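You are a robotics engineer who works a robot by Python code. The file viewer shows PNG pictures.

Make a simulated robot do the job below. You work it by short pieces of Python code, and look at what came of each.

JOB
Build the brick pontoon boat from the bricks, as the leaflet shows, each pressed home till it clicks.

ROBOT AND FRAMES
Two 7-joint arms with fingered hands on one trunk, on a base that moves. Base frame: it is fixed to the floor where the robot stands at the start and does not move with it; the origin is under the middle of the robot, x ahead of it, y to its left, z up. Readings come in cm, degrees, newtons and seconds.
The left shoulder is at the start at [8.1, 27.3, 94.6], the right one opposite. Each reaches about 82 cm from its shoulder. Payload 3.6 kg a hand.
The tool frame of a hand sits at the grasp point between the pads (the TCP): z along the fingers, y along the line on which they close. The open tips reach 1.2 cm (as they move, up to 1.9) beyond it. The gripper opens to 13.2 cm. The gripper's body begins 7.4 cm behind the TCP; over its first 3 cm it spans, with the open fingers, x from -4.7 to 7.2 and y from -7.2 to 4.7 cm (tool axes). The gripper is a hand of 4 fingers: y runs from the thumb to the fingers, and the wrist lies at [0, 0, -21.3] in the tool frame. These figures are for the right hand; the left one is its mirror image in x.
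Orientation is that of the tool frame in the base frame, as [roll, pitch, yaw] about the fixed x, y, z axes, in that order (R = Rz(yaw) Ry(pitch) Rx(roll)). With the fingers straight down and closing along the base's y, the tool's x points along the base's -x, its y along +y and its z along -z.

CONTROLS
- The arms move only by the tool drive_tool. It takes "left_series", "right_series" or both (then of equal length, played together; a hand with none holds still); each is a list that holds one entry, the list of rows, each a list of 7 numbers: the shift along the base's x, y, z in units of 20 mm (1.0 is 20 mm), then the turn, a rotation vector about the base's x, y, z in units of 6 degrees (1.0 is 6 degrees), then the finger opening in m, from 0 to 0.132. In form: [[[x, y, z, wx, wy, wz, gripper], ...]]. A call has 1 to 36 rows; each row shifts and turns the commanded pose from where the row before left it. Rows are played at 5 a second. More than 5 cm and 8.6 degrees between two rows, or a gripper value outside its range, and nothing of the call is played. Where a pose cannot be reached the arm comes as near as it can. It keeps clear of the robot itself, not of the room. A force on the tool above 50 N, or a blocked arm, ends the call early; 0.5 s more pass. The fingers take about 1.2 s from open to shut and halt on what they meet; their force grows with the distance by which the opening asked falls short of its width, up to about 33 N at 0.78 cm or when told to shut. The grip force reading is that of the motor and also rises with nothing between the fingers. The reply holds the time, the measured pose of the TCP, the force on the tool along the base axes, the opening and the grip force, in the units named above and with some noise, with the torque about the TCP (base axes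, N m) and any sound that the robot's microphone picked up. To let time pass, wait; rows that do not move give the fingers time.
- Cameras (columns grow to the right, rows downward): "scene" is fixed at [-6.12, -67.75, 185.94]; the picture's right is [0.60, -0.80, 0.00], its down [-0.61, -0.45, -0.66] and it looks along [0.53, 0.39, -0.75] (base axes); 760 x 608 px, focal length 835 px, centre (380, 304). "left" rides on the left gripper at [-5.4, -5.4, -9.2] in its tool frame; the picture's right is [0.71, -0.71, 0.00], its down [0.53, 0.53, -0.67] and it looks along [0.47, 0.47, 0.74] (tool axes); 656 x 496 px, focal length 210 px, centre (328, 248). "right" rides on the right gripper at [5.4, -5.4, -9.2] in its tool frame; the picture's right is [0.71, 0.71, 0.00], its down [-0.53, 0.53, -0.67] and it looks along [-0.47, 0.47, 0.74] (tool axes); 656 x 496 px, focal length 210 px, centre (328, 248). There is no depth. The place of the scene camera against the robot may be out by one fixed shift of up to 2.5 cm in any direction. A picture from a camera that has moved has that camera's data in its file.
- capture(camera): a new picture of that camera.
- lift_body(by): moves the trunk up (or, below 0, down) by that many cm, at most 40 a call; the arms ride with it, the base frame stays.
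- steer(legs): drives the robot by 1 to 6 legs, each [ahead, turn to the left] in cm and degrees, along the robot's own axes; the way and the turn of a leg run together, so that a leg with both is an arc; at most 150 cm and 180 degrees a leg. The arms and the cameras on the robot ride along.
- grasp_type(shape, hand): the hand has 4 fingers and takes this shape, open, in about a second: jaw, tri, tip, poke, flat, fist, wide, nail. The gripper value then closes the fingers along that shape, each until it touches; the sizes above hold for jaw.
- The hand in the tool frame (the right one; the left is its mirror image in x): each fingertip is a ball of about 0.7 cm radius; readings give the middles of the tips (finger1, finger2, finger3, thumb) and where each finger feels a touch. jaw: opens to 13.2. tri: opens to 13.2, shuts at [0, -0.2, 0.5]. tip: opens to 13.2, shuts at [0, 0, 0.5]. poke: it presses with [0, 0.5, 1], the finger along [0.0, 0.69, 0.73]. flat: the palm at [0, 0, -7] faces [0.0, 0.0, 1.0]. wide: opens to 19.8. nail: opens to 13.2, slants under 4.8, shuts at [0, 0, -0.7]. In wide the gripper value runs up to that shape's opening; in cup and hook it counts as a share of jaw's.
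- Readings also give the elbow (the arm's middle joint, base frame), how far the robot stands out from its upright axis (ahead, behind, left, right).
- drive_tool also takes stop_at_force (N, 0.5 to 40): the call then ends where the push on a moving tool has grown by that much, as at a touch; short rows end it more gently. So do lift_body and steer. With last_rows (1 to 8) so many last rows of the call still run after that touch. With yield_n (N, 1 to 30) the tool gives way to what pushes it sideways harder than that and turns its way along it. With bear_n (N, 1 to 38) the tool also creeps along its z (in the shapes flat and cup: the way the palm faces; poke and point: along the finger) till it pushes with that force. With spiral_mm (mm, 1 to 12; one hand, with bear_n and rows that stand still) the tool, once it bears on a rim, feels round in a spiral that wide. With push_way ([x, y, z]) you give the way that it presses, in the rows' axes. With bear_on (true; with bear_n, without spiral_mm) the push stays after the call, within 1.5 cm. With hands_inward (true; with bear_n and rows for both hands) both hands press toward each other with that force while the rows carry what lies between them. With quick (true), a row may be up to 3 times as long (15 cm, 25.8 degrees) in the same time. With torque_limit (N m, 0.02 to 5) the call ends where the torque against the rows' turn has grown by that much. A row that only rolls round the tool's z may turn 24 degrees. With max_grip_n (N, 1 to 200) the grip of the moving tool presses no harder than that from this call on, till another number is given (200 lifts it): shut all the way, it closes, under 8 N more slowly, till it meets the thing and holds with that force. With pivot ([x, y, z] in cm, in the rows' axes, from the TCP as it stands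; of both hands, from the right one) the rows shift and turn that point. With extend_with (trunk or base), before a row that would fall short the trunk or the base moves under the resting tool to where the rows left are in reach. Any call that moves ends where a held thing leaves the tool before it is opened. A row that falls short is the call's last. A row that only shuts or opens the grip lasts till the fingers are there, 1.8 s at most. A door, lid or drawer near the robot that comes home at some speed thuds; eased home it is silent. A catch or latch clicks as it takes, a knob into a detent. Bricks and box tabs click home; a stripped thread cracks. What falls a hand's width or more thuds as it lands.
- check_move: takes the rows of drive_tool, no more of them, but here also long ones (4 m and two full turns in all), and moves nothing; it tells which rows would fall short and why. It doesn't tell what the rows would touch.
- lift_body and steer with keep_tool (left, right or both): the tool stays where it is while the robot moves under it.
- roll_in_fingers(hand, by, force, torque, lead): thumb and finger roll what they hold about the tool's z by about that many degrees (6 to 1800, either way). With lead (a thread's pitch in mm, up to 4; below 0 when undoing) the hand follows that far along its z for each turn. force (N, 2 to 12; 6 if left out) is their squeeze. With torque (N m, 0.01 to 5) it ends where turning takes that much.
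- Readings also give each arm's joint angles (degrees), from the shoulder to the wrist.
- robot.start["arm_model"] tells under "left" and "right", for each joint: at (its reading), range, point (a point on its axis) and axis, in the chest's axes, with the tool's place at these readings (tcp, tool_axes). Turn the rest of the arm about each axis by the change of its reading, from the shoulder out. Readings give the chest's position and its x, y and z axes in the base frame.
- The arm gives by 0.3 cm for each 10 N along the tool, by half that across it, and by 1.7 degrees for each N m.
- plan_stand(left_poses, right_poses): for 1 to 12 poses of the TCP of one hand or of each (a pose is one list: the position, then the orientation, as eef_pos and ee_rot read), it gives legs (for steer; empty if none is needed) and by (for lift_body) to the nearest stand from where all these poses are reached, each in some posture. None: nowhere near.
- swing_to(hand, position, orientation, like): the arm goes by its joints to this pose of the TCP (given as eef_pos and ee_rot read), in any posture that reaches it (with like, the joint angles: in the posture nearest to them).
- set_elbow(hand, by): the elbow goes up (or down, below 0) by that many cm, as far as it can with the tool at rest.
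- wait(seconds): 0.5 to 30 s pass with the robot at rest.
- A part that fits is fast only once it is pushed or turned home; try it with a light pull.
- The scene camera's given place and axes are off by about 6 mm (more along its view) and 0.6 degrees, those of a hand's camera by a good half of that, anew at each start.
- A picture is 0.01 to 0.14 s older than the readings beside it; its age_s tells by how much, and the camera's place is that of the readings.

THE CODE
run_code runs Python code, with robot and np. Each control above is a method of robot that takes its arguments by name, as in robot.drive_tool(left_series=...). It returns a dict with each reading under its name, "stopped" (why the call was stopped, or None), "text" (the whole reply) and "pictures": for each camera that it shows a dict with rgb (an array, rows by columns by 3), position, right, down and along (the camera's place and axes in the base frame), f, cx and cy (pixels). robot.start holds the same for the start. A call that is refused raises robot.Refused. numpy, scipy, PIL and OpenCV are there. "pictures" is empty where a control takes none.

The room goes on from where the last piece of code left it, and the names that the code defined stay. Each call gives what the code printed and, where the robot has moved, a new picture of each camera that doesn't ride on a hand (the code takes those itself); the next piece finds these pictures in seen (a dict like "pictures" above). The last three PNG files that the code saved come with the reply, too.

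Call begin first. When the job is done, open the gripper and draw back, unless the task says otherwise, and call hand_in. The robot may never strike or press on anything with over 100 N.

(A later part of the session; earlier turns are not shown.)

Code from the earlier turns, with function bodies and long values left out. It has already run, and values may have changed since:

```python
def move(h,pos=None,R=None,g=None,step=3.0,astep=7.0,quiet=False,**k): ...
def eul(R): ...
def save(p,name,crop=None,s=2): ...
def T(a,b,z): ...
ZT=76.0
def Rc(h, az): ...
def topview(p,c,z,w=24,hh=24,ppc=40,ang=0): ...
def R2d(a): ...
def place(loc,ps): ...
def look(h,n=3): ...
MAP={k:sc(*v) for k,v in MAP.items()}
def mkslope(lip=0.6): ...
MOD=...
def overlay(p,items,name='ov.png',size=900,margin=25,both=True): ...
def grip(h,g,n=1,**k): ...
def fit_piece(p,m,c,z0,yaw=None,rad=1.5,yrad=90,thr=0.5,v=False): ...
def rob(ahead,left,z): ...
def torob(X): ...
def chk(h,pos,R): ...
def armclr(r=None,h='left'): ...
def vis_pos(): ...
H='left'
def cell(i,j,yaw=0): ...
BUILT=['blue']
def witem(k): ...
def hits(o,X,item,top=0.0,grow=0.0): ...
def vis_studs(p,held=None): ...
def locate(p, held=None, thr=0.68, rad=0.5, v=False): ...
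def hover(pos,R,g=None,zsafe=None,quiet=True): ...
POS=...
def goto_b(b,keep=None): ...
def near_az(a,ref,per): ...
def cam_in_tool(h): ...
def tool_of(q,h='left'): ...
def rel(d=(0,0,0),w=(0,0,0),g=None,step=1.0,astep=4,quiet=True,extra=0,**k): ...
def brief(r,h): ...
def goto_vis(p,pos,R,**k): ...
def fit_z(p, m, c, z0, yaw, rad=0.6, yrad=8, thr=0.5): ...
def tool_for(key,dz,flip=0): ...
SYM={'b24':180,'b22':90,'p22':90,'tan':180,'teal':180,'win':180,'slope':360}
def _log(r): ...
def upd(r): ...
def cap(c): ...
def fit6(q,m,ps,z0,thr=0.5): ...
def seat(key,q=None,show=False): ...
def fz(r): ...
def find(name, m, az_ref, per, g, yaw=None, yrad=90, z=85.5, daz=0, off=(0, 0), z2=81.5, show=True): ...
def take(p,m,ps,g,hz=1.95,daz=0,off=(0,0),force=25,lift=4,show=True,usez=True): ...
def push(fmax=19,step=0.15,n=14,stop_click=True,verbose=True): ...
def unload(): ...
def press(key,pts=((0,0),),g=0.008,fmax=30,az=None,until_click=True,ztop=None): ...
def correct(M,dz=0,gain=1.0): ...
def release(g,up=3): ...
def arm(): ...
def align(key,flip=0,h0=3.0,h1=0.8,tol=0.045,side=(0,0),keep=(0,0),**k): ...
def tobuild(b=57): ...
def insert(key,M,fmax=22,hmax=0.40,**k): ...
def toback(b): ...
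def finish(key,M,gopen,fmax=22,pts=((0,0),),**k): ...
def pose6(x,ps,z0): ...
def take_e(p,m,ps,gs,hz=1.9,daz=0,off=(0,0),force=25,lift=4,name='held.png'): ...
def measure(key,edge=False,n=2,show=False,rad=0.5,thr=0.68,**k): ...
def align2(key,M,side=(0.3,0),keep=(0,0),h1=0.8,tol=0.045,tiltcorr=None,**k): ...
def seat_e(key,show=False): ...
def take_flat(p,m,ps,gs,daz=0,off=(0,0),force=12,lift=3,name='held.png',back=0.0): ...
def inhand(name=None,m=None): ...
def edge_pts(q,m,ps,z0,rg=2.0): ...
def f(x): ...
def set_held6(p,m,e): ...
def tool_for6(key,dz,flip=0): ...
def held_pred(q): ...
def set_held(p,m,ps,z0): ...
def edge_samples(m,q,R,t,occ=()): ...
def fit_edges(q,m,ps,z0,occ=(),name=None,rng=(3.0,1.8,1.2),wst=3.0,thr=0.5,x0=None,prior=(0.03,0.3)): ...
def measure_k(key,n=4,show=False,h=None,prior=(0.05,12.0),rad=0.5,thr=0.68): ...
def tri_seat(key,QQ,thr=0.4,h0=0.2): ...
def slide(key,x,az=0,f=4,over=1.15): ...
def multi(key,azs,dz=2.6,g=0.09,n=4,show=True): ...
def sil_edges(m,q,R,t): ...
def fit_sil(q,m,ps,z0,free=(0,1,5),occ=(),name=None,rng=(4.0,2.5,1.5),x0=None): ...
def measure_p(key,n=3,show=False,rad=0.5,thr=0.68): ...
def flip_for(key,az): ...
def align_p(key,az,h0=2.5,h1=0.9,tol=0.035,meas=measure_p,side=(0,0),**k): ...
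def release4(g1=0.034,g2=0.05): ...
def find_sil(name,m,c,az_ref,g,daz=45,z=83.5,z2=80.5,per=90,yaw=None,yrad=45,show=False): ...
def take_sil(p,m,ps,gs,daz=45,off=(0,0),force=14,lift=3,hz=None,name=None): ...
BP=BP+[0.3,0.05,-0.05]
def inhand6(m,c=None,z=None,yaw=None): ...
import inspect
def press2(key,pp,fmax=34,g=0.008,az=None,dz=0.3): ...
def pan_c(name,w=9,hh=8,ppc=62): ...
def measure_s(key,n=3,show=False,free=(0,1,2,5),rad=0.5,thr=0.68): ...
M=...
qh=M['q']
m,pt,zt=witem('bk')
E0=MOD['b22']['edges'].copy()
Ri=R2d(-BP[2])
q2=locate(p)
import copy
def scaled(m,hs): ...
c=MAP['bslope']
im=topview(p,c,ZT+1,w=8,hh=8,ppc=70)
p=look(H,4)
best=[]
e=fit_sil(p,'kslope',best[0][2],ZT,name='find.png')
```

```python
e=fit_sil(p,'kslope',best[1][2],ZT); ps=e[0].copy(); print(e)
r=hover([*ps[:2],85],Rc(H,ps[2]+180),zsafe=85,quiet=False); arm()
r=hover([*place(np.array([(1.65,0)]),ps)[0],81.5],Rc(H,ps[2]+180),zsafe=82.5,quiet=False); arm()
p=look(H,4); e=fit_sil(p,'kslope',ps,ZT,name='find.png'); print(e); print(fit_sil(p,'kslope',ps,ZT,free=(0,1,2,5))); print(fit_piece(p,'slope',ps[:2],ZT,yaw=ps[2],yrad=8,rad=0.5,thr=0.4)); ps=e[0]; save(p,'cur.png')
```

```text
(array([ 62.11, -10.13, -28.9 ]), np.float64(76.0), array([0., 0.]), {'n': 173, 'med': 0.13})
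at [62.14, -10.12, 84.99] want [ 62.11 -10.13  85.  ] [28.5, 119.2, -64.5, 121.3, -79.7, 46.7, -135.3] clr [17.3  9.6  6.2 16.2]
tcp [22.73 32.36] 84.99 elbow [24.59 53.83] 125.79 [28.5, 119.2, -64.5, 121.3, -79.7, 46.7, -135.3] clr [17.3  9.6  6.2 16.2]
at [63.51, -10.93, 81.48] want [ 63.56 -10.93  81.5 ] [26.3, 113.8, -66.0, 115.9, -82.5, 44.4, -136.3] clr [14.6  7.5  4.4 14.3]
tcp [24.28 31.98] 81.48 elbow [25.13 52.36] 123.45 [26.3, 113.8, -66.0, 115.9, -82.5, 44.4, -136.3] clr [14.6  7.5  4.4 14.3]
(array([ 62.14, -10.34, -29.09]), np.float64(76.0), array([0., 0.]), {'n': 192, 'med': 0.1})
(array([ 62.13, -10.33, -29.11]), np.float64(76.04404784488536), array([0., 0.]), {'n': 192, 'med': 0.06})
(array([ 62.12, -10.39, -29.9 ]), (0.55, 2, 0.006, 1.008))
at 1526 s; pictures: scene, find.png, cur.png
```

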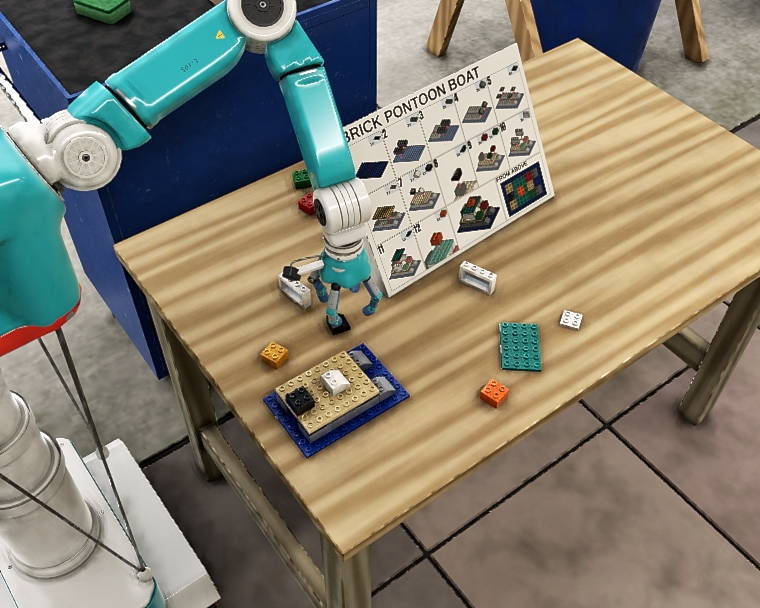

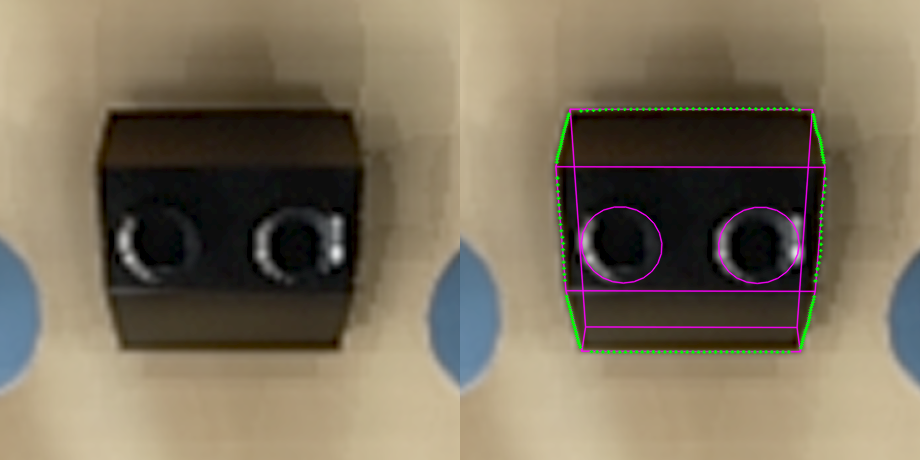

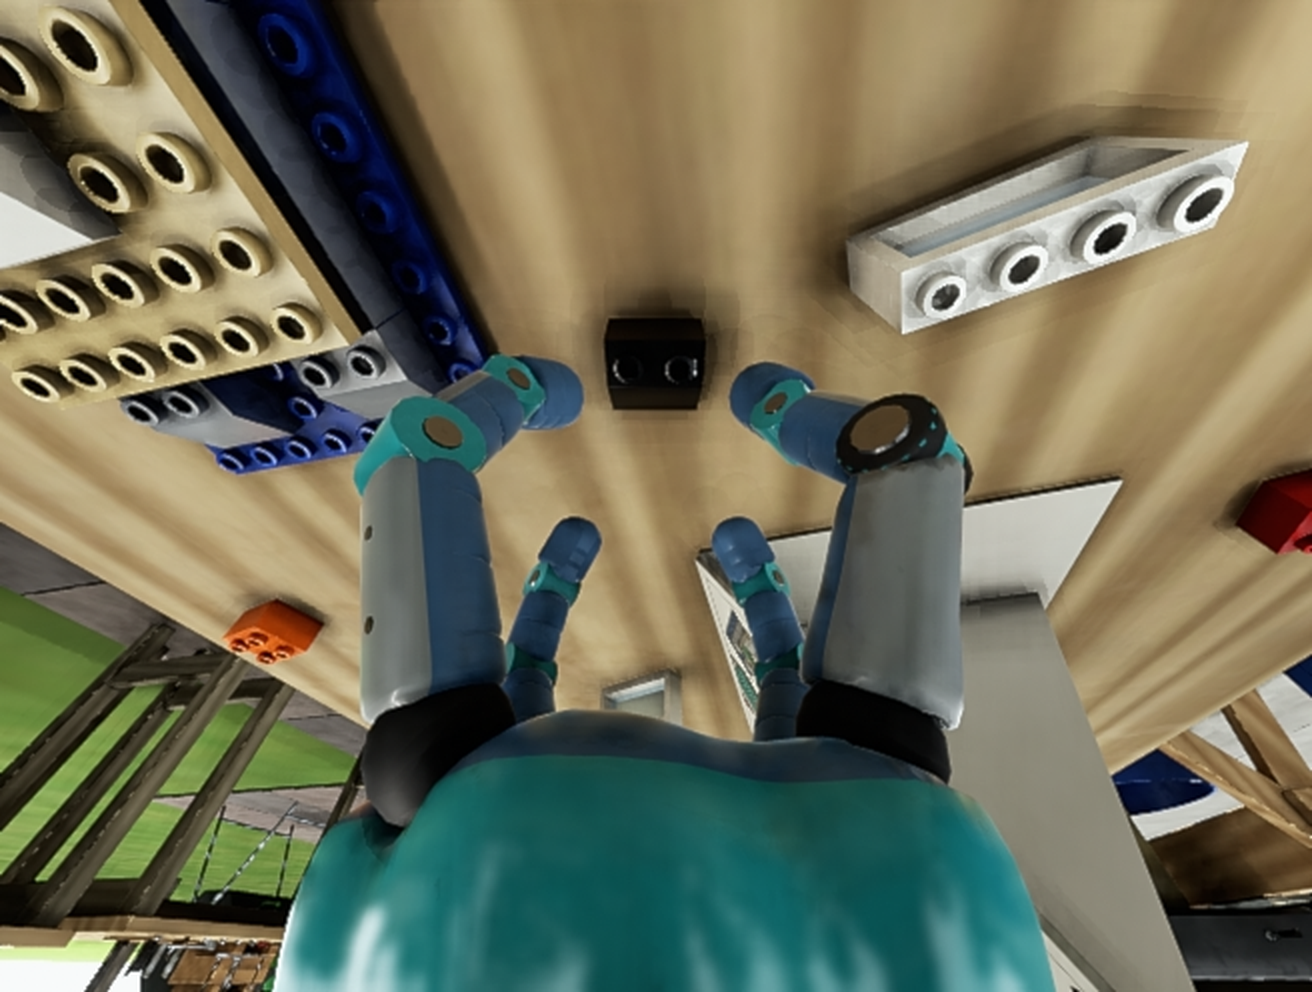

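```python
m='kslope'
r=goto_vis(p,[*place(np.array([(1.95,0)]),ps)[0],ZT+1.9],Rc(H,ps[2]+180),step=0.6,stop_at_force=4,quiet=False); r=upd(robot.wait(seconds=0.5)); arm()
p0=look(H,4); a0=fit_sil(p0,m,ps,ZT,free=(0,1,2,5)); print('down',a0,tool_of(p0)[0])
for g in [0.043,0.035]: r=grip(H,g,max_grip_n=18,quiet=True); r=upd(robot.wait(seconds=0.5))
print(r['left_fingertips'],r.get('left_touch'),r['left_finger_force'],r['left_grip_width'])
p1=look(H,4); t1,R1=tool_of(p1)
a=fit_sil(p1,m,np.r_[place(np.array([(0.35,0)]),a0[0])[0],a0[0][2]],a0[1],rng=(8,5,2.5,1.5),name='a.png'); print('gripped',a,'off',R1.inv().apply(np.r_[a[0][:2],a[1]]-t1))
set_held(p1,m,a[0],a[1])
r=rel([0,0,3.5],step=0.6); r=upd(robot.wait(seconds=0.5)); p=look(H,4); m_,pp,zp=held_pred(p); t,Rt=tool_of(p)
for fr in [(0,1,2,3,4,5),(0,1,5),(0,1,2,5)]:
    e=fit_sil(p,m,pp,zp,free=fr,name='held.png'); print('lifted',e,'off',Rt.inv().apply(np.r_[e[0][:2],e[1]]-t))
set_held(p,m,e[0],e[1])
```

```text
t=1527.3 pos=[63.88, -11.21, 77.81] rot=[-180.0, 0.0, 16.0] F=[-0.3, -0.2, 0.5] M=[0.01, 0.03, 0.0] w=5.92 gf=0.0 | 
tcp [24.68 31.82] 77.84 elbow [25.87 51.56] 120.43 [24.4, 108.4, -67.1, 112.1, -86.6, 42.4, -134.9] clr [11.4  5.5  3.7 13.5]
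down (array([ 62.21, -10.1 , -29.13]), np.float64(76.01526919460204), array([0., 0.]), {'n': 190, 'med': 0.11}) [ 63.97 -11.04  77.85]
[[-2.72, -0.01, 0.47], [-0.03, 0.67, -0.28], [0.73, -0.02, -0.26], [-0.02, -2.6, 0.53]] [[-2.65, -0.17, 0.53], None, None, [-0.29, -2.42, 0.51]] 15.1 3.82
gripped (array([ 62.56, -10.36, -30.65]), np.float64(76.01526919460204), array([0., 0.]), {'n': 156, 'med': 0.34}) off [-1.16 -1.05  1.84]
lifted (array([ 62.56, -10.42, -30.63]), np.float64(79.53215165001066), array([-0.14, -1.65]), {'n': 162, 'med': 0.11}) off [-1.16 -1.04  1.83]
lifted (array([ 62.55, -10.42, -30.61]), np.float64(79.52269500343053), array([0., 0.]), {'n': 164, 'med': 0.16}) off [-1.16 -1.04  1.84]
lifted (array([ 62.53, -10.4 , -30.57]), np.float64(79.57257612400835), array([0., 0.]), {'n': 168, 'med': 0.11}) off [-1.18 -1.06  1.79]
at 1533 s; pictures: scene, a.png, held.png
```

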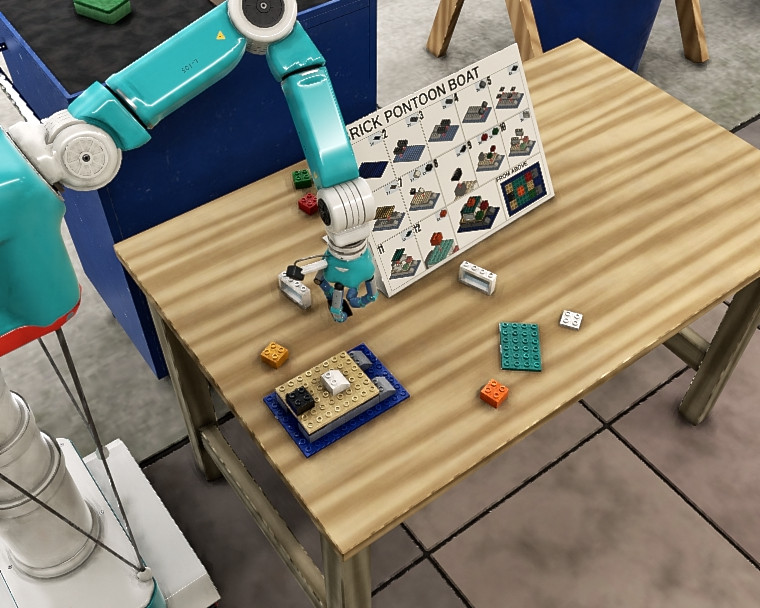

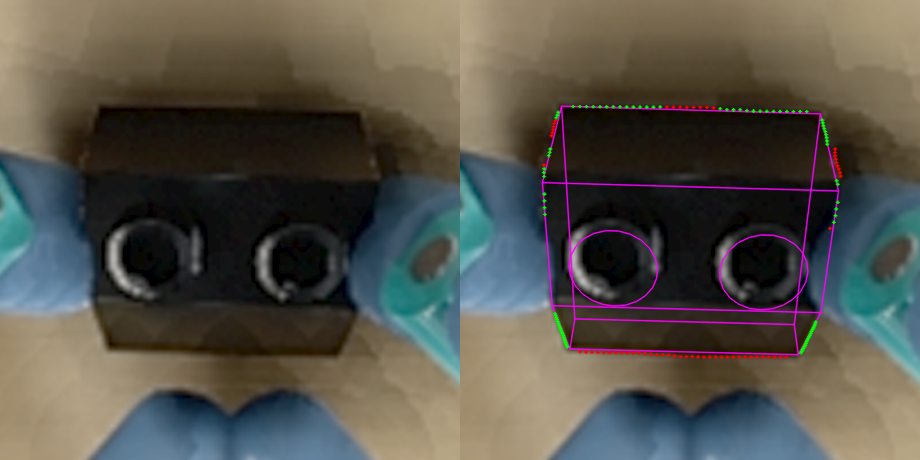

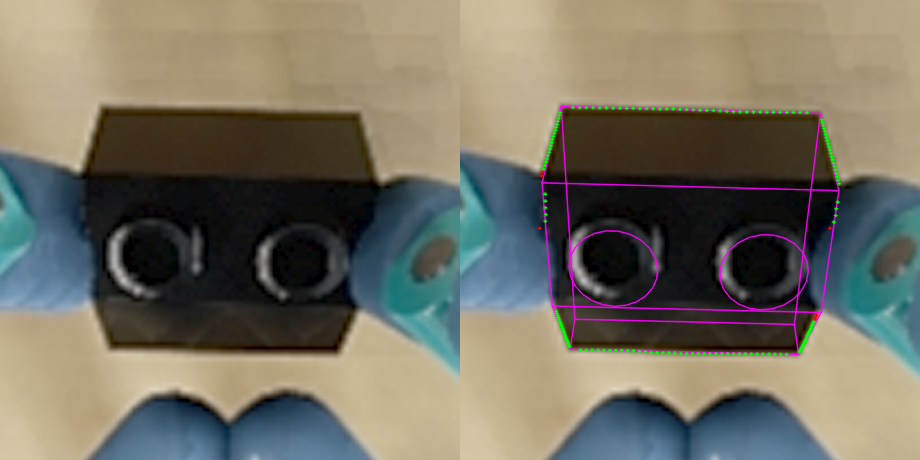

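```python
e6=fit_sil(p,m,pp,zp,free=(0,1,2,3,4,5),name='held.png'); e7=fit_edges(p,m,e6[0],e6[1],name='a.png',wst=0.0); print(e6,e7)
set_held6(p,m,e6)
rel([0,0,6.5],step=1.2); move(H,T(17,27,88.5),None,step=1.2,quiet=True); arm()
tp,Rt=tool_for6('bs',3.0,0); print(tp,eul(Rt))
move(H,None,Rc(H,-110),astep=6,quiet=True)
r=hover(tp,Rt,zsafe=88.5,quiet=False); arm()
M=measure_p('bs',show=True); save(M['q'],'cur.png')
```

```text
(array([ 62.56, -10.42, -30.63]), np.float64(79.53215165001066), array([-0.14, -1.65]), {'n': 162, 'med': 0.11}) (array([ 62.58, -10.42, -30.71]), np.float64(79.50651800879044), array([ 0.27, -2.71]), {'n': 221, 'ns': 2, 'med': 0.13})
tcp [16.92 27.  ] 88.38 elbow [25.09 51.73] 122.63 [37.7, 111.4, -56.0, 123.8, -82.5, 62.8, -121.6] clr [13.8 12.5 14.4 24.3]
[ 42.84 -16.71  86.55] [-178.5816432540077, 1.0820741381163035, -151.09001728082853]
at [42.81, -16.61, 86.76] want [ 42.84 -16.71  86.55] [49.1, 85.3, -54.7, 123.3, -95.9, 81.4, 95.3] clr [ 7.1  8.1 26.1 25. ]
tcp [ 6.11 20.55] 86.76 elbow [24.99 41.35] 113.31 [49.1, 85.3, -54.7, 123.3, -95.9, 81.4, 95.3] clr [ 7.1  8.1 26.1 25. ]
bs: pred err [-0.021, 0.296] yaw -0.06 above 3.15 hand tilt [ 1.67 -0.84] | studs [0.05 0.29] 0.6 (0.69, 2, 0.006, 1.007) loc (28, 28, 0.1) shift [ 0.1  -0.22  0.18]
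at 1545 s; pictures: scene, a.png, ov.png, cur.png
```

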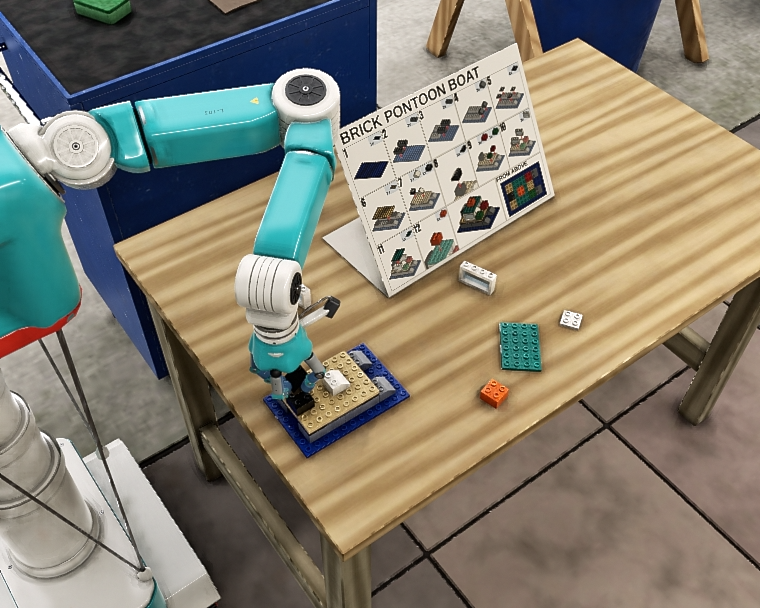

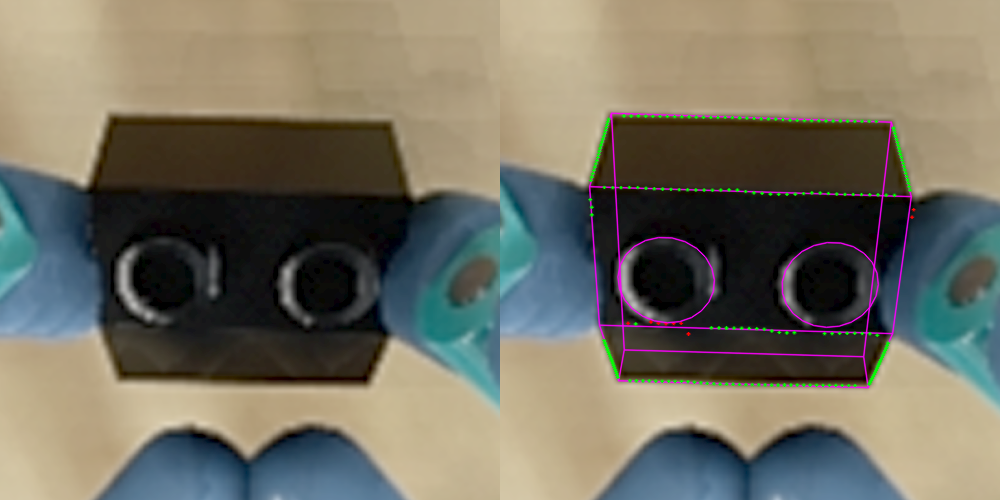

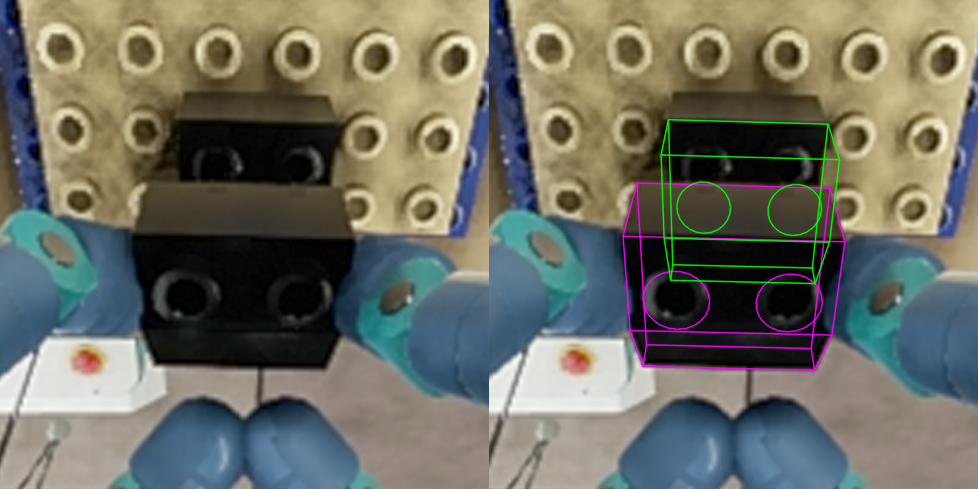

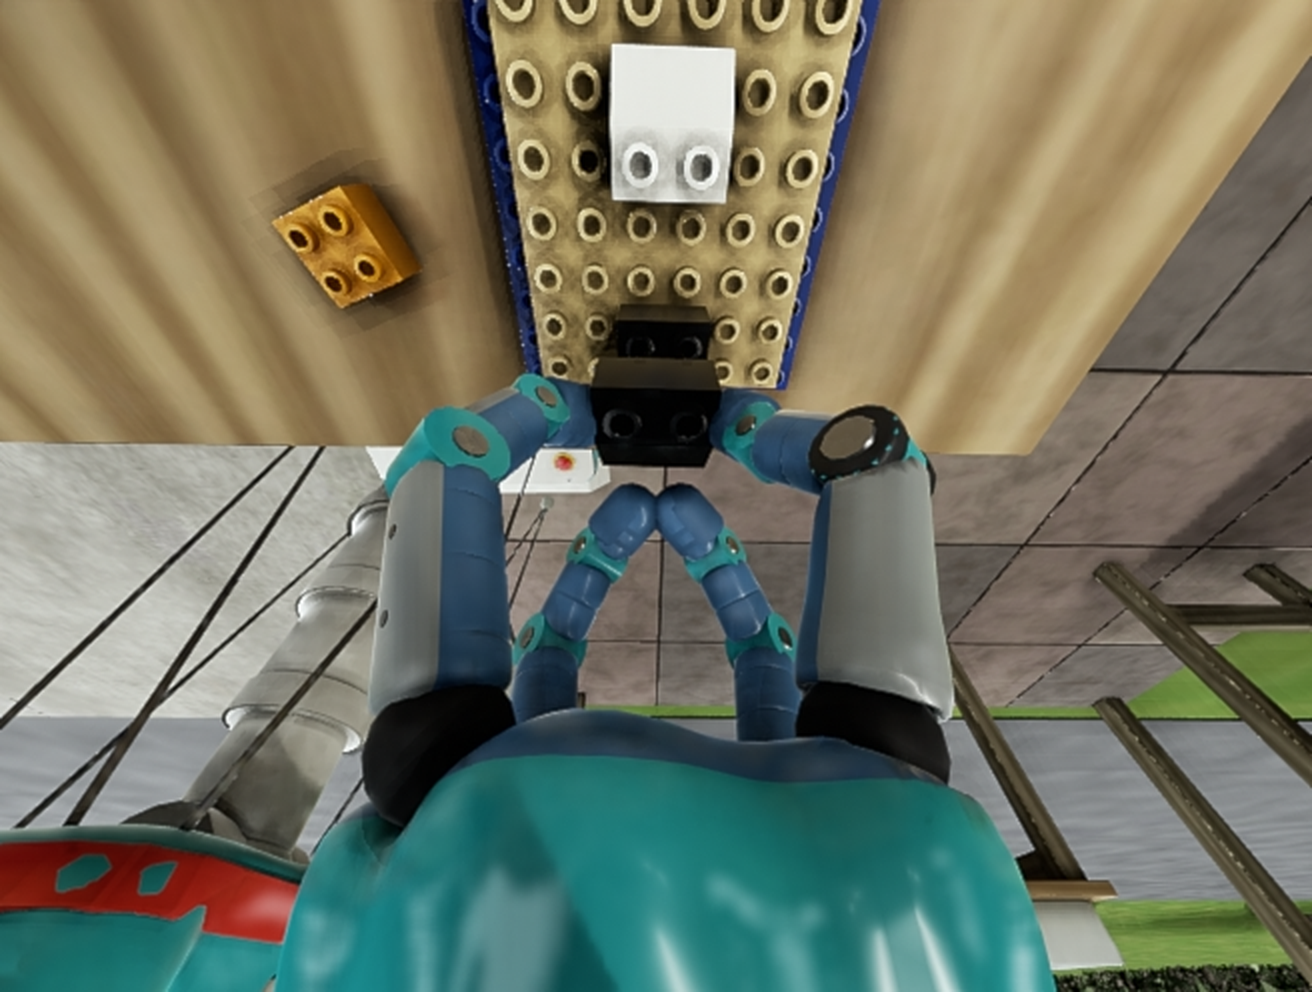

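```python
def fine(key,M,meas=measure_p,h1=0.7,tol=0.03,keep=(0,0),n=6,**k):
    kw=R2d(BP[2])@np.array(keep,float); M['d']=M['d']+kw
    correct(M); rel([0,0,h1-M['h']],step=0.3,stop_at_force=2.5); upd(robot.wait(seconds=0.5))
    for i in range(n):
        M=meas(key,**k)
        if np.linalg.norm(M['e']-keep)<tol and abs(M['ey'])<0.5: break
        M['d']=M['d']+kw; correct(M,gain=0.8)
    return M
M=fine('bs',M)
r=rel([0,0,-0.8],step=0.05,stop_at_force=2.5,quiet=False); M=measure_p('bs',show=True)
```

```text
bs: pred err [0.014, 0.032] yaw -0.05 above 0.69 hand tilt [ 1.68 -0.93] | studs [0.09 0.02] 1.3 (0.66, 2, 0.005, 1.007) loc (24, 24, 0.12) shift [-0.1  -0.19  0.14]
bs: pred err [0.014, 0.027] yaw -0.04 above 0.69 hand tilt [ 1.67 -0.94] | studs [0.09 0.01] 1.2 (0.66, 2, 0.006, 1.007) loc (24, 24, 0.13) shift [-0.1  -0.19  0.14]
bs: pred err [-0.066, 0.017] yaw -0.07 above 0.72 hand tilt [ 1.64 -0.95] | studs [0.01 0.  ] 1.4 (0.66, 2, 0.005, 1.007) loc (24, 24, 0.12) shift [-0.09 -0.03  0.16]
bs: pred err [-0.002, 0.03] yaw -0.05 above 0.73 hand tilt [ 1.71 -0.93] | studs [0.07 0.01] 1.3 (0.66, 2, 0.005, 1.007) loc (24, 24, 0.17) shift [ 0.02 -0.2   0.11]
bs: pred err [-0.004, 0.029] yaw -0.06 above 0.74 hand tilt [ 1.66 -0.94] | studs [ 0.07 -0.01] 1.9 (0.66, 2, 0.003, 1.004) loc (24, 24, 0.17) shift [ 0.02 -0.2   0.11]
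t=1556.0 pos=[42.82, -16.94, 83.99] rot=[-178.4, 1.2, -150.9] F=[0.4, 1.0, 2.2] M=[-0.02, -0.05, 0.03] w=3.78 gf=14.7 | stopped in row 10 (left hand): the force on the tool changed by as much as was asked; 
bs: pred err [0.042, -0.03] yaw -0.06 above 0.41 hand tilt [ 1.77 -0.95] | studs [ 0.12 -0.08] 1.8 (0.65, 2, 0.004, 1.005) loc (24, 24, 0.19) shift [-0.09 -0.14  0.17]
at 1556 s; pictures: scene, ov.png
```

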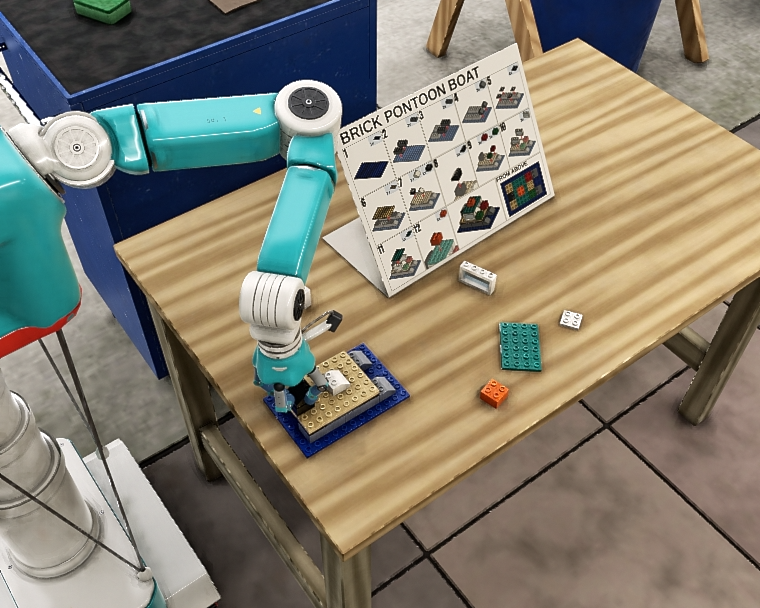

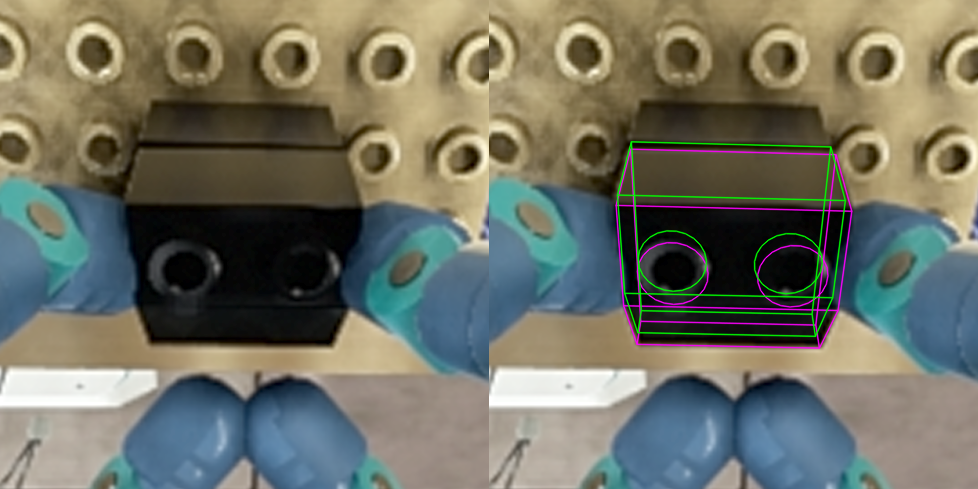

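```python
r,c,d=push(7,step=0.12); M=measure_p('bs',show=True); print(r.get('left_touch'))
m_,pp,zp=held_pred(M['q']); e7=fit_edges(M['q'],m_,pp,zp,occ=[witem(b) for b in BUILT],name='a.png',wst=0.0); _,pt,zt=witem('bs'); print(e7,R2d(-BP[2])@(e7[0][:2]-pt[:2]),e7[1]-zt)
```

```text
push [(3.8, 83.94), (3.6, 83.81), (5.8, 83.76), (6.7, 83.75), (8.6, 83.58)] [1.78, 0.49, 8.61] [-0.03, -0.17, 0.04]
bs: pred err [0.048, 0.036] yaw -0.19 above 0.06 hand tilt [ 2.02 -1.2 ] | studs [0.13 0.05] -0.1 (0.65, 2, 0.009, 1.011) loc (23, 24, 0.11) shift [ 0.07 -0.13  0.44]
[[-2.47, -0.35, 0.44], None, None, [-0.19, -2.45, 0.36]]
(array([ 44.46, -17.08, 162.46]), np.float64(82.02953099928946), array([ 1.05, -3.43]), {'n': 180, 'ns': 2, 'med': 0.22}) [0.05 0.02] 0.2695309992894579
at 1562 s; pictures: scene, ov.png, a.png
```

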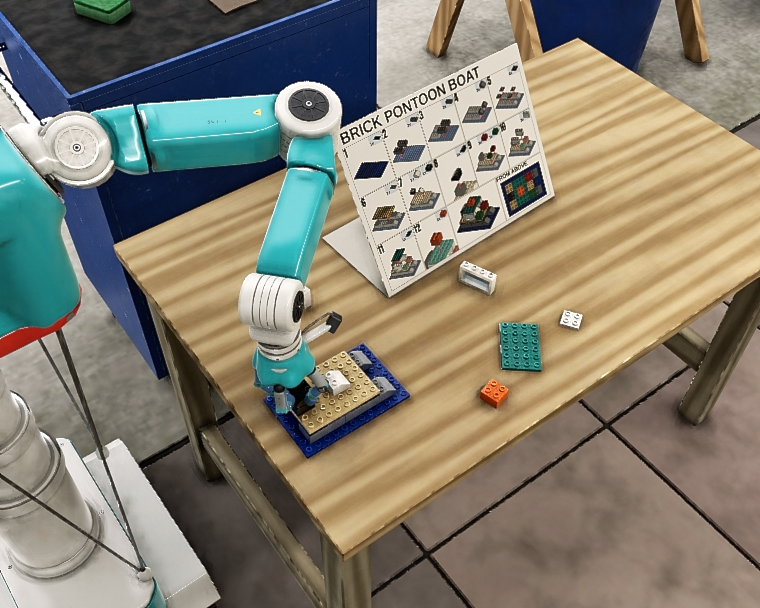

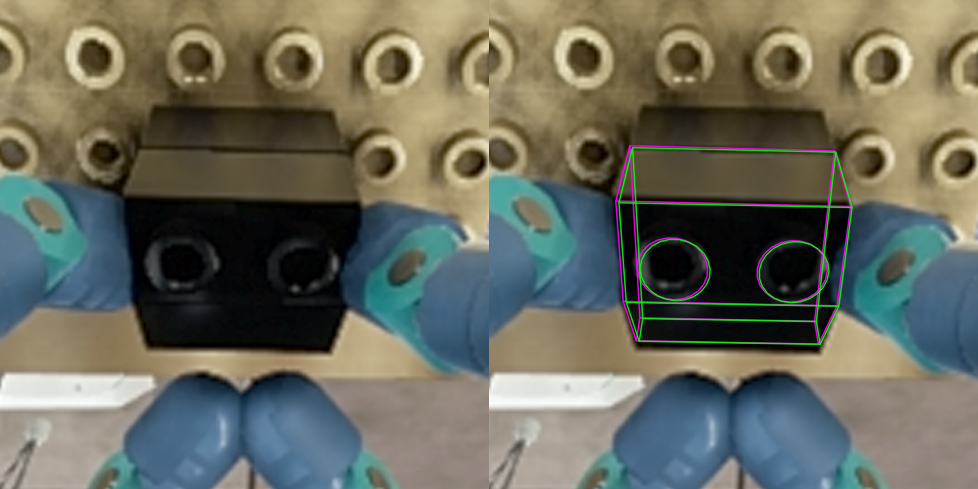

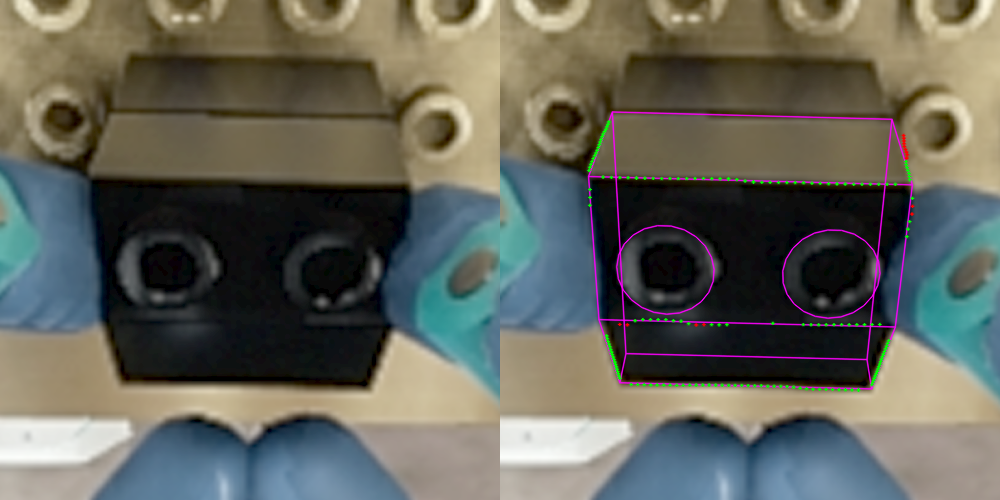

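```python
r,c,d=push(13,step=0.12); M=measure_p('bs'); print(c)
release(0.055)
p=look(H,4); q=locate(p,witem('bs')); m_,pt,zt=witem('bs'); e7=fit_edges(q,'kslope',pt,zt+0.1,occ=[witem(b) for b in BUILT],name='a.png',wst=0.0); print(e7,R2d(-BP[2])@(e7[0][:2]-pt[:2]),e7[1]-zt)
```

```text
SOUND: heard: click
push [(9.0, 83.55), (8.8, 83.48), (11.2, 83.3)] [-0.23, 1.51, 11.23] [-0.02, -0.26, 0.02]
bs: pred err [0.004, 0.03] yaw -0.27 above -0.16 hand tilt [ 2.   -1.13] | studs [-0.05 -0.01] 0.8 (0.63, 2, 0.023, 1.029) loc (24, 24, 0.13) shift [-0.06 -0.19  0.43]
True
(array([ 44.44, -17.07, 162.5 ]), np.float64(81.79903297757738), array([0.5 , 0.26]), {'n': 215, 'ns': 2, 'med': 0.17}) [0.02 0.02] 0.03903297757737789
at 1570 s; pictures: scene, a.png
```

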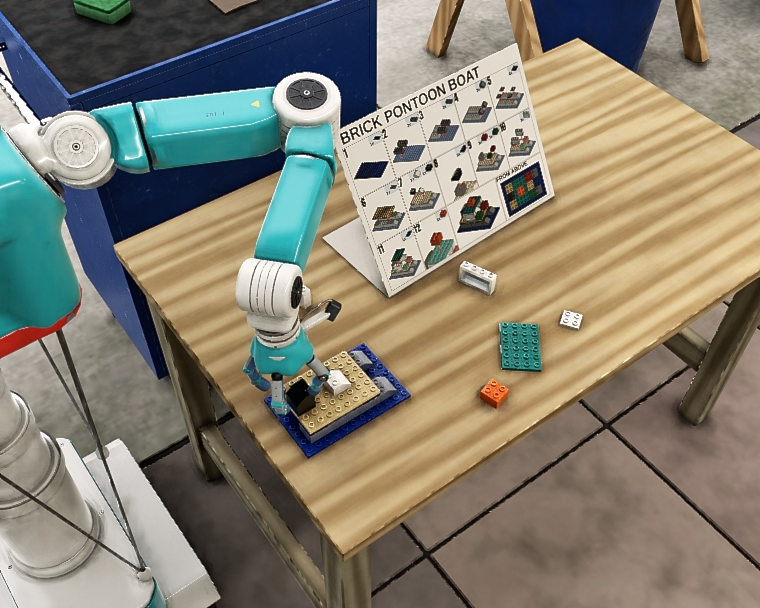

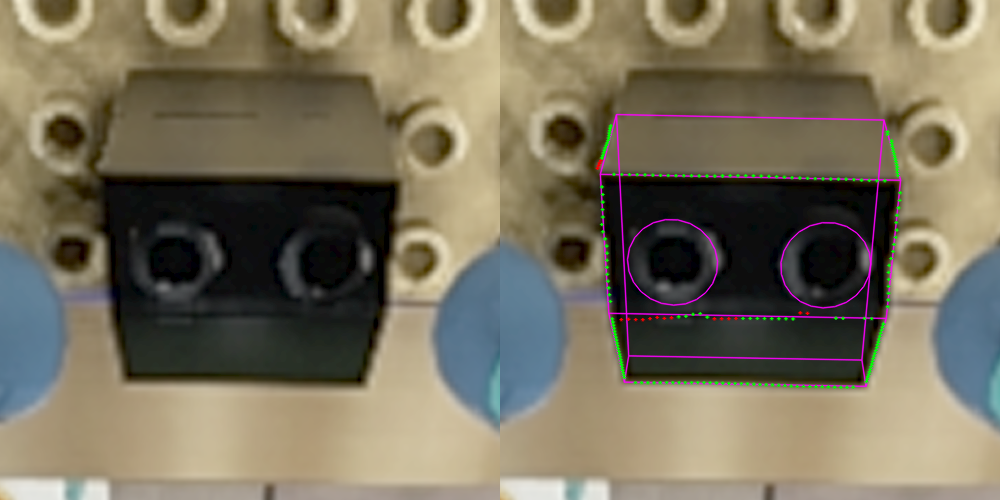

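```python
BUILT.append('bs'); ZSAFE=88.5
rel([0,0,2.5]); toback(85)
print(chk(H,[*POS['red'][:2],85],Rc(H,-200)))
```

```text
tcp [13.91 24.83] 88.18 elbow [26.  49.3] 119.69 [38.6, 103.8, -51.5, 123.4, -85.9, 69.3, -12.3] clr [10.4 11.  17.9 27.4]
base None [-32.54  85.07] -106.2 tcp [13.55 53.05] [38.6, 103.7, -51.5, 123.4, -85.9, 69.3, -12.3] [27.1 14.5 14.8 16.3]
tcp [13.55 53.05] 87.97 elbow [25.55 77.4 ] 119.59 [38.6, 103.7, -51.5, 123.4, -85.9, 69.3, -12.3] clr [27.1 14.5 14.8 16.3]
every row is in reach
at 1577 s; pictures: scene
```

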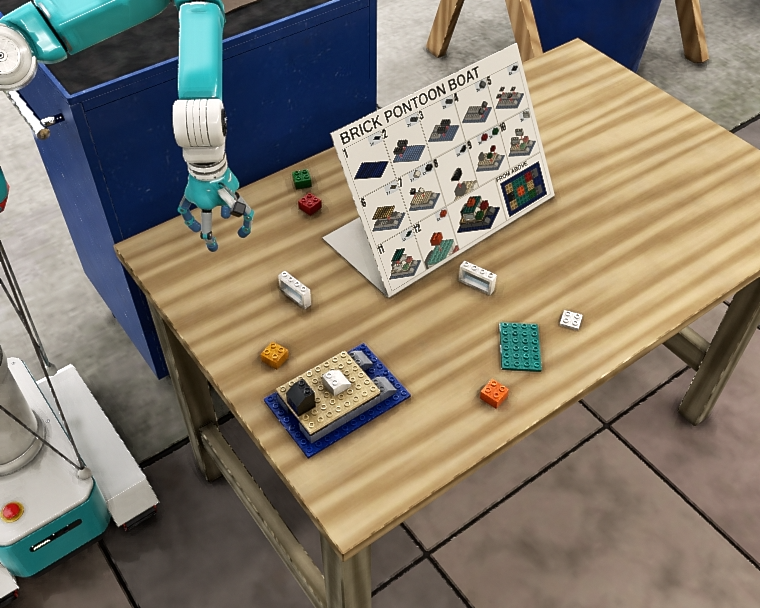

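```python
move(H,T(23,61,87),Rc(H,-170),g=0.048,quiet=True); arm()
move(H,T(30,61,86),Rc(H,-229),quiet=True); arm()
assert armclr().min()>3
c=POS['red'][:2]
r=hover([*c,84.5],Rc(H,-229),zsafe=85,quiet=False); arm()
p=look(H,4); ps,q=fit_piece(p,'b22',c,ZT,yaw=-4,yrad=20,rad=1.0); print(ps,q); e=fit_sil(p,'b22',ps,ZT,free=(0,1,2,5),name='find.png'); print(e); save(p,'cur.png')
```

```text
tcp [23.07 61.  ] 86.93 elbow [23.02 83.22] 127.23 [29.7, 123.2, -64.4, 121.2, -74.0, 47.8, -101.3] clr [36.3 10.7 11.1 17.3]
tcp [29.97 61.06] 85.97 elbow [24.65 85.49] 122.07 [92.6, 121.7, -122.4, 106.8, -80.6, 59.2, -172.4] clr [35.4  7.8  8.3 18.2]
t=1584.5 pos=[78.01, 14.75, 85.87] rot=[179.8, -0.4, -4.1] F=[0.9, 0.0, 0.2] M=[-0.02, 0.02, -0.02] w=4.83 gf=0.1 | left hand out of reach, approached as far as the arm can: row 1 (row 1: joint 3, 7 at its end (1 is at the shoulder); short by 2.0 cm and 1.0 degrees)
at [78.02, 14.73, 85.86] want [82.06 12.43 84.5 ] [127.2, 130.0, -144.9, 103.7, -91.0, 72.7, -172.5] clr [35.5  7.4  7.9 17.7]
tcp [30.72 60.75] 85.86 elbow [24.82 88.03] 115.98 [127.2, 130.0, -144.9, 103.7, -91.0, 72.7, -172.5] clr [35.5  7.4  7.9 17.7]
[81.98 12.51 -3.79] (0.78, 4, 0.017, 1.005)
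(array([82.06, 12.44, -4.18]), np.float64(75.84390110586979), array([0., 0.]), {'n': 140, 'med': 0.12})
at 1585 s; pictures: scene, find.png, cur.png
```

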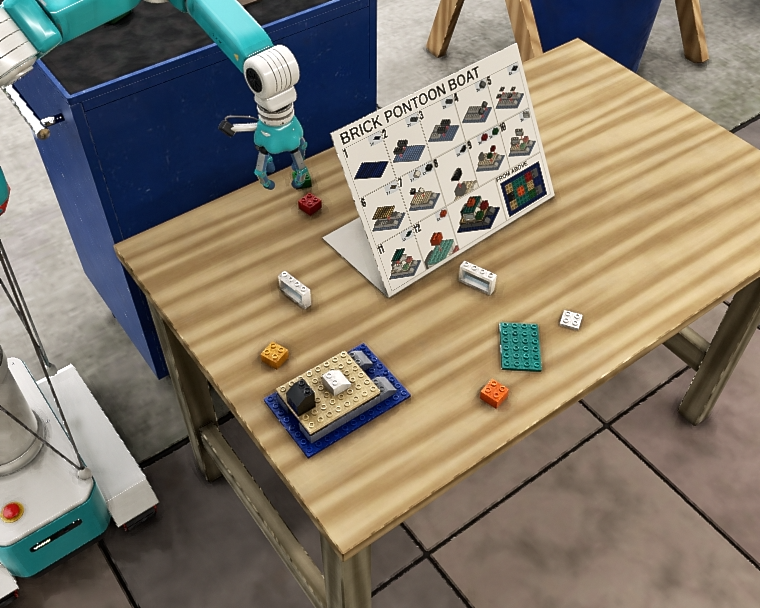

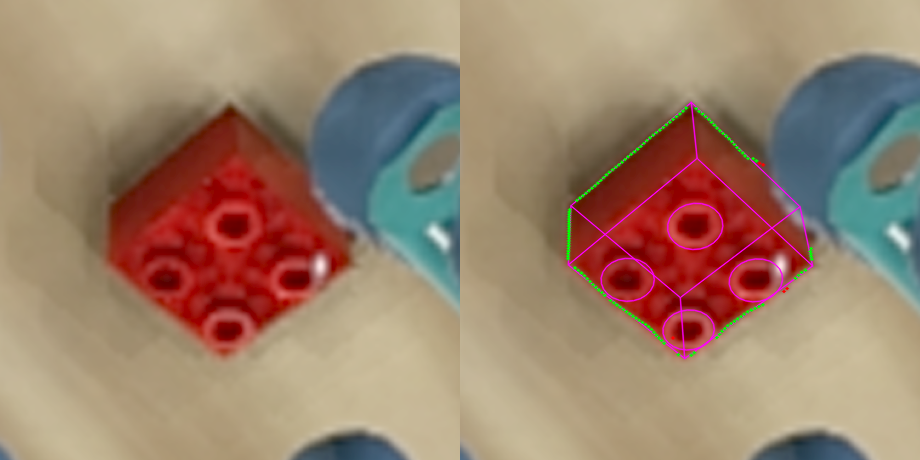

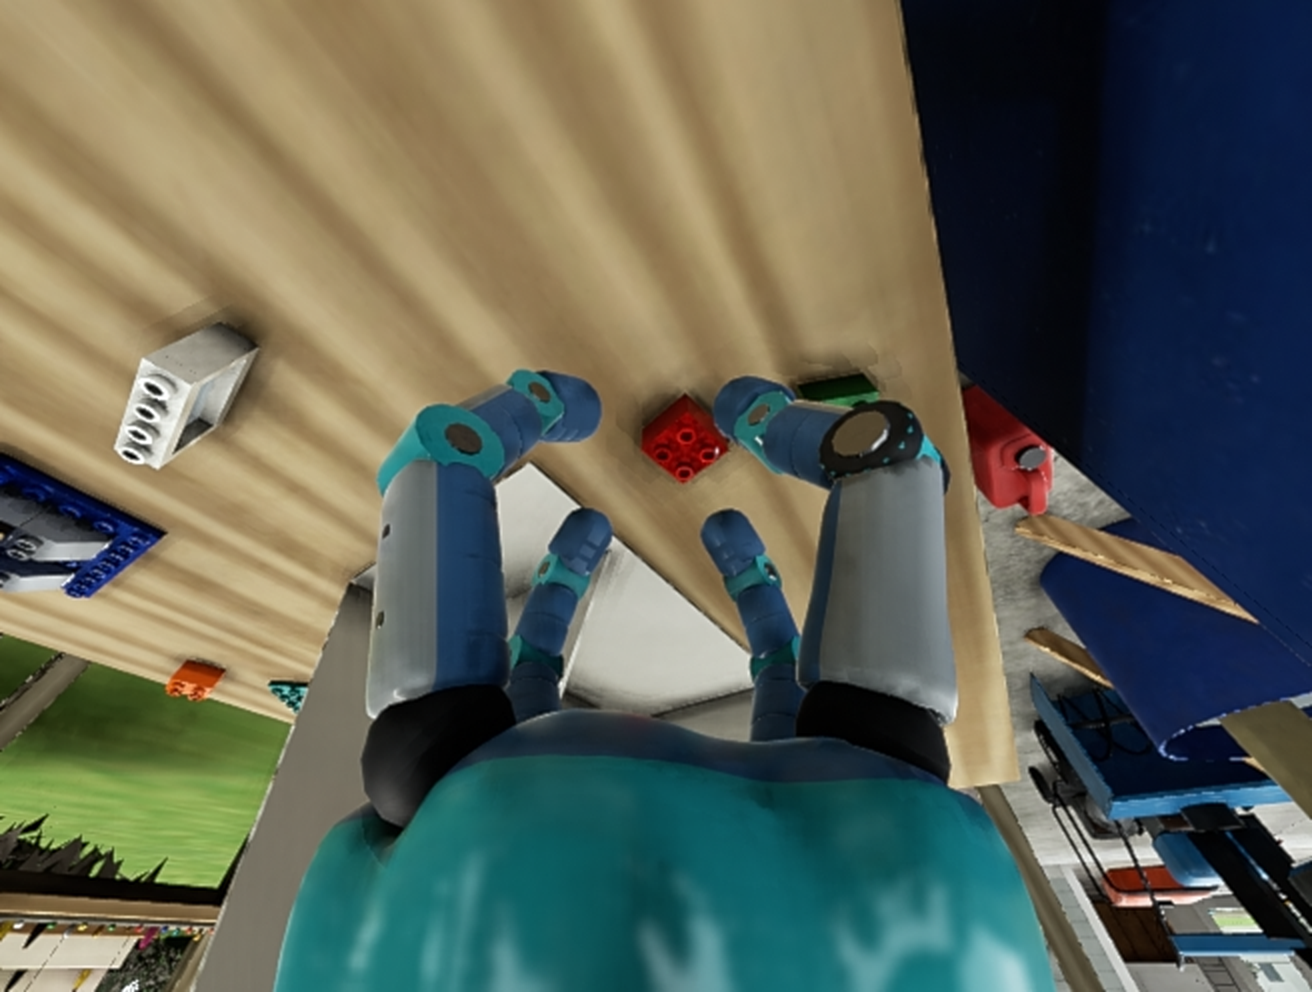

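```python
move(H,T(25,61,87),Rc(H,-190),quiet=False); arm()
move(H,T(19,58,87),Rc(H,-107),quiet=False); arm()
move(H,T(19,60,87),Rc(H,-20),quiet=False); arm()
move(H,T(22,62,87),Rc(H,41),quiet=False); arm()
print(chk(H,[*c,78],Rc(H,41)))
print([(j['range']) for j in robot.start['arm_model']['left']['joints']] if 'joints' in robot.start['arm_model']['left'] else robot.start['arm_model']['left'])
```

```text
t=1586.8 pos=[72.59, 16.82, 87.08] rot=[179.7, -0.1, 35.2] F=[0.7, 1.0, 0.6] M=[0.0, 0.0, -0.01] w=4.83 gf=0.0 | 
tcp [24.92 61.17] 87.08 elbow [24.83 87.43] 120.28 [106.4, 125.8, -129.8, 117.2, -88.8, 65.9, -121.7] clr [36.3 10.1 10.3 18. ]
t=1589.6 pos=[65.91, 15.38, 87.02] rot=[-179.7, 0.0, 118.3] F=[-0.6, 0.9, 0.1] M=[-0.01, -0.01, 0.02] w=4.83 gf=0.1 | 
tcp [18.94 57.86] 87.02 elbow [25.09 82.72] 121.93 [94.7, 116.5, -118.3, 124.0, -88.3, 61.6, -24.7] clr [32.9 11.5 11.9 11.9]
t=1592.8 pos=[66.61, 17.42, 86.95] rot=[179.8, 0.1, -155.2] F=[0.2, 0.7, 1.0] M=[-0.02, -0.02, -0.04] w=4.83 gf=0.0 | 
tcp [19.02 60.01] 86.95 elbow [25.01 85.  ] 121.74 [96.1, 120.6, -120.3, 127.0, -90.2, 62.9, 61.4] clr [34.8 12.7 13.1 12. ]
t=1595.1 pos=[70.05, 18.49, 87.2] rot=[-180.0, 0.1, -94.1] F=[0.1, -0.1, 0.6] M=[0.02, 0.01, 0.02] w=4.83 gf=0.0 | 
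tcp [22.   62.04] 87.2 elbow [24.14 88.03] 121.44 [96.0, 125.9, -120.6, 124.2, -89.0, 64.1, 114.3] clr [37.3 12.2 12.6 19.7]
every row is in reach
{'at': [122.83, 30.05, -54.67, 77.76, -69.07, 115.21, -6.23], 'range': [[-66.0, 170.0], [-23.0, 147.0], [-147.0, 147.0], [2.0, 144.0], [-164.0, 164.0], [-115.0, 115.0], [-172.0, 172.0]], 'point': [[1.88, 21.46, 0.13], [3.57, 27.35, 3.1], [11.23, 27.88, 8.45], [28.64, 26.39, 21.87], [31.22, 18.84, 27.33], [31.53, 1.23, 35.88], [32.57, 1.23, 30.48]], 'axis': [[0.0003, -0.9554, -0.2955], [-0.5429, -0.2483, 0.8022], [-0.8186, -0.0565, -0.5715], [0.5513, -0.3566, -0.7543], [-0.016, 0.8994, -0.4369], [0.9761, 0.1089, 0.1883], [-0.1894, 0.0001, 0.9819]], 'slides': [False, False, False, False, False, False, False], 'tcp': [35.56, 1.23, 14.98], 'tool_axes': [[-0.9819, -0.0003, -0.1894], [-0.0002, 1.0, -0.0001], [0.1894, -0.0001, -0.9819]]}
at 1595 s; pictures: scene
```

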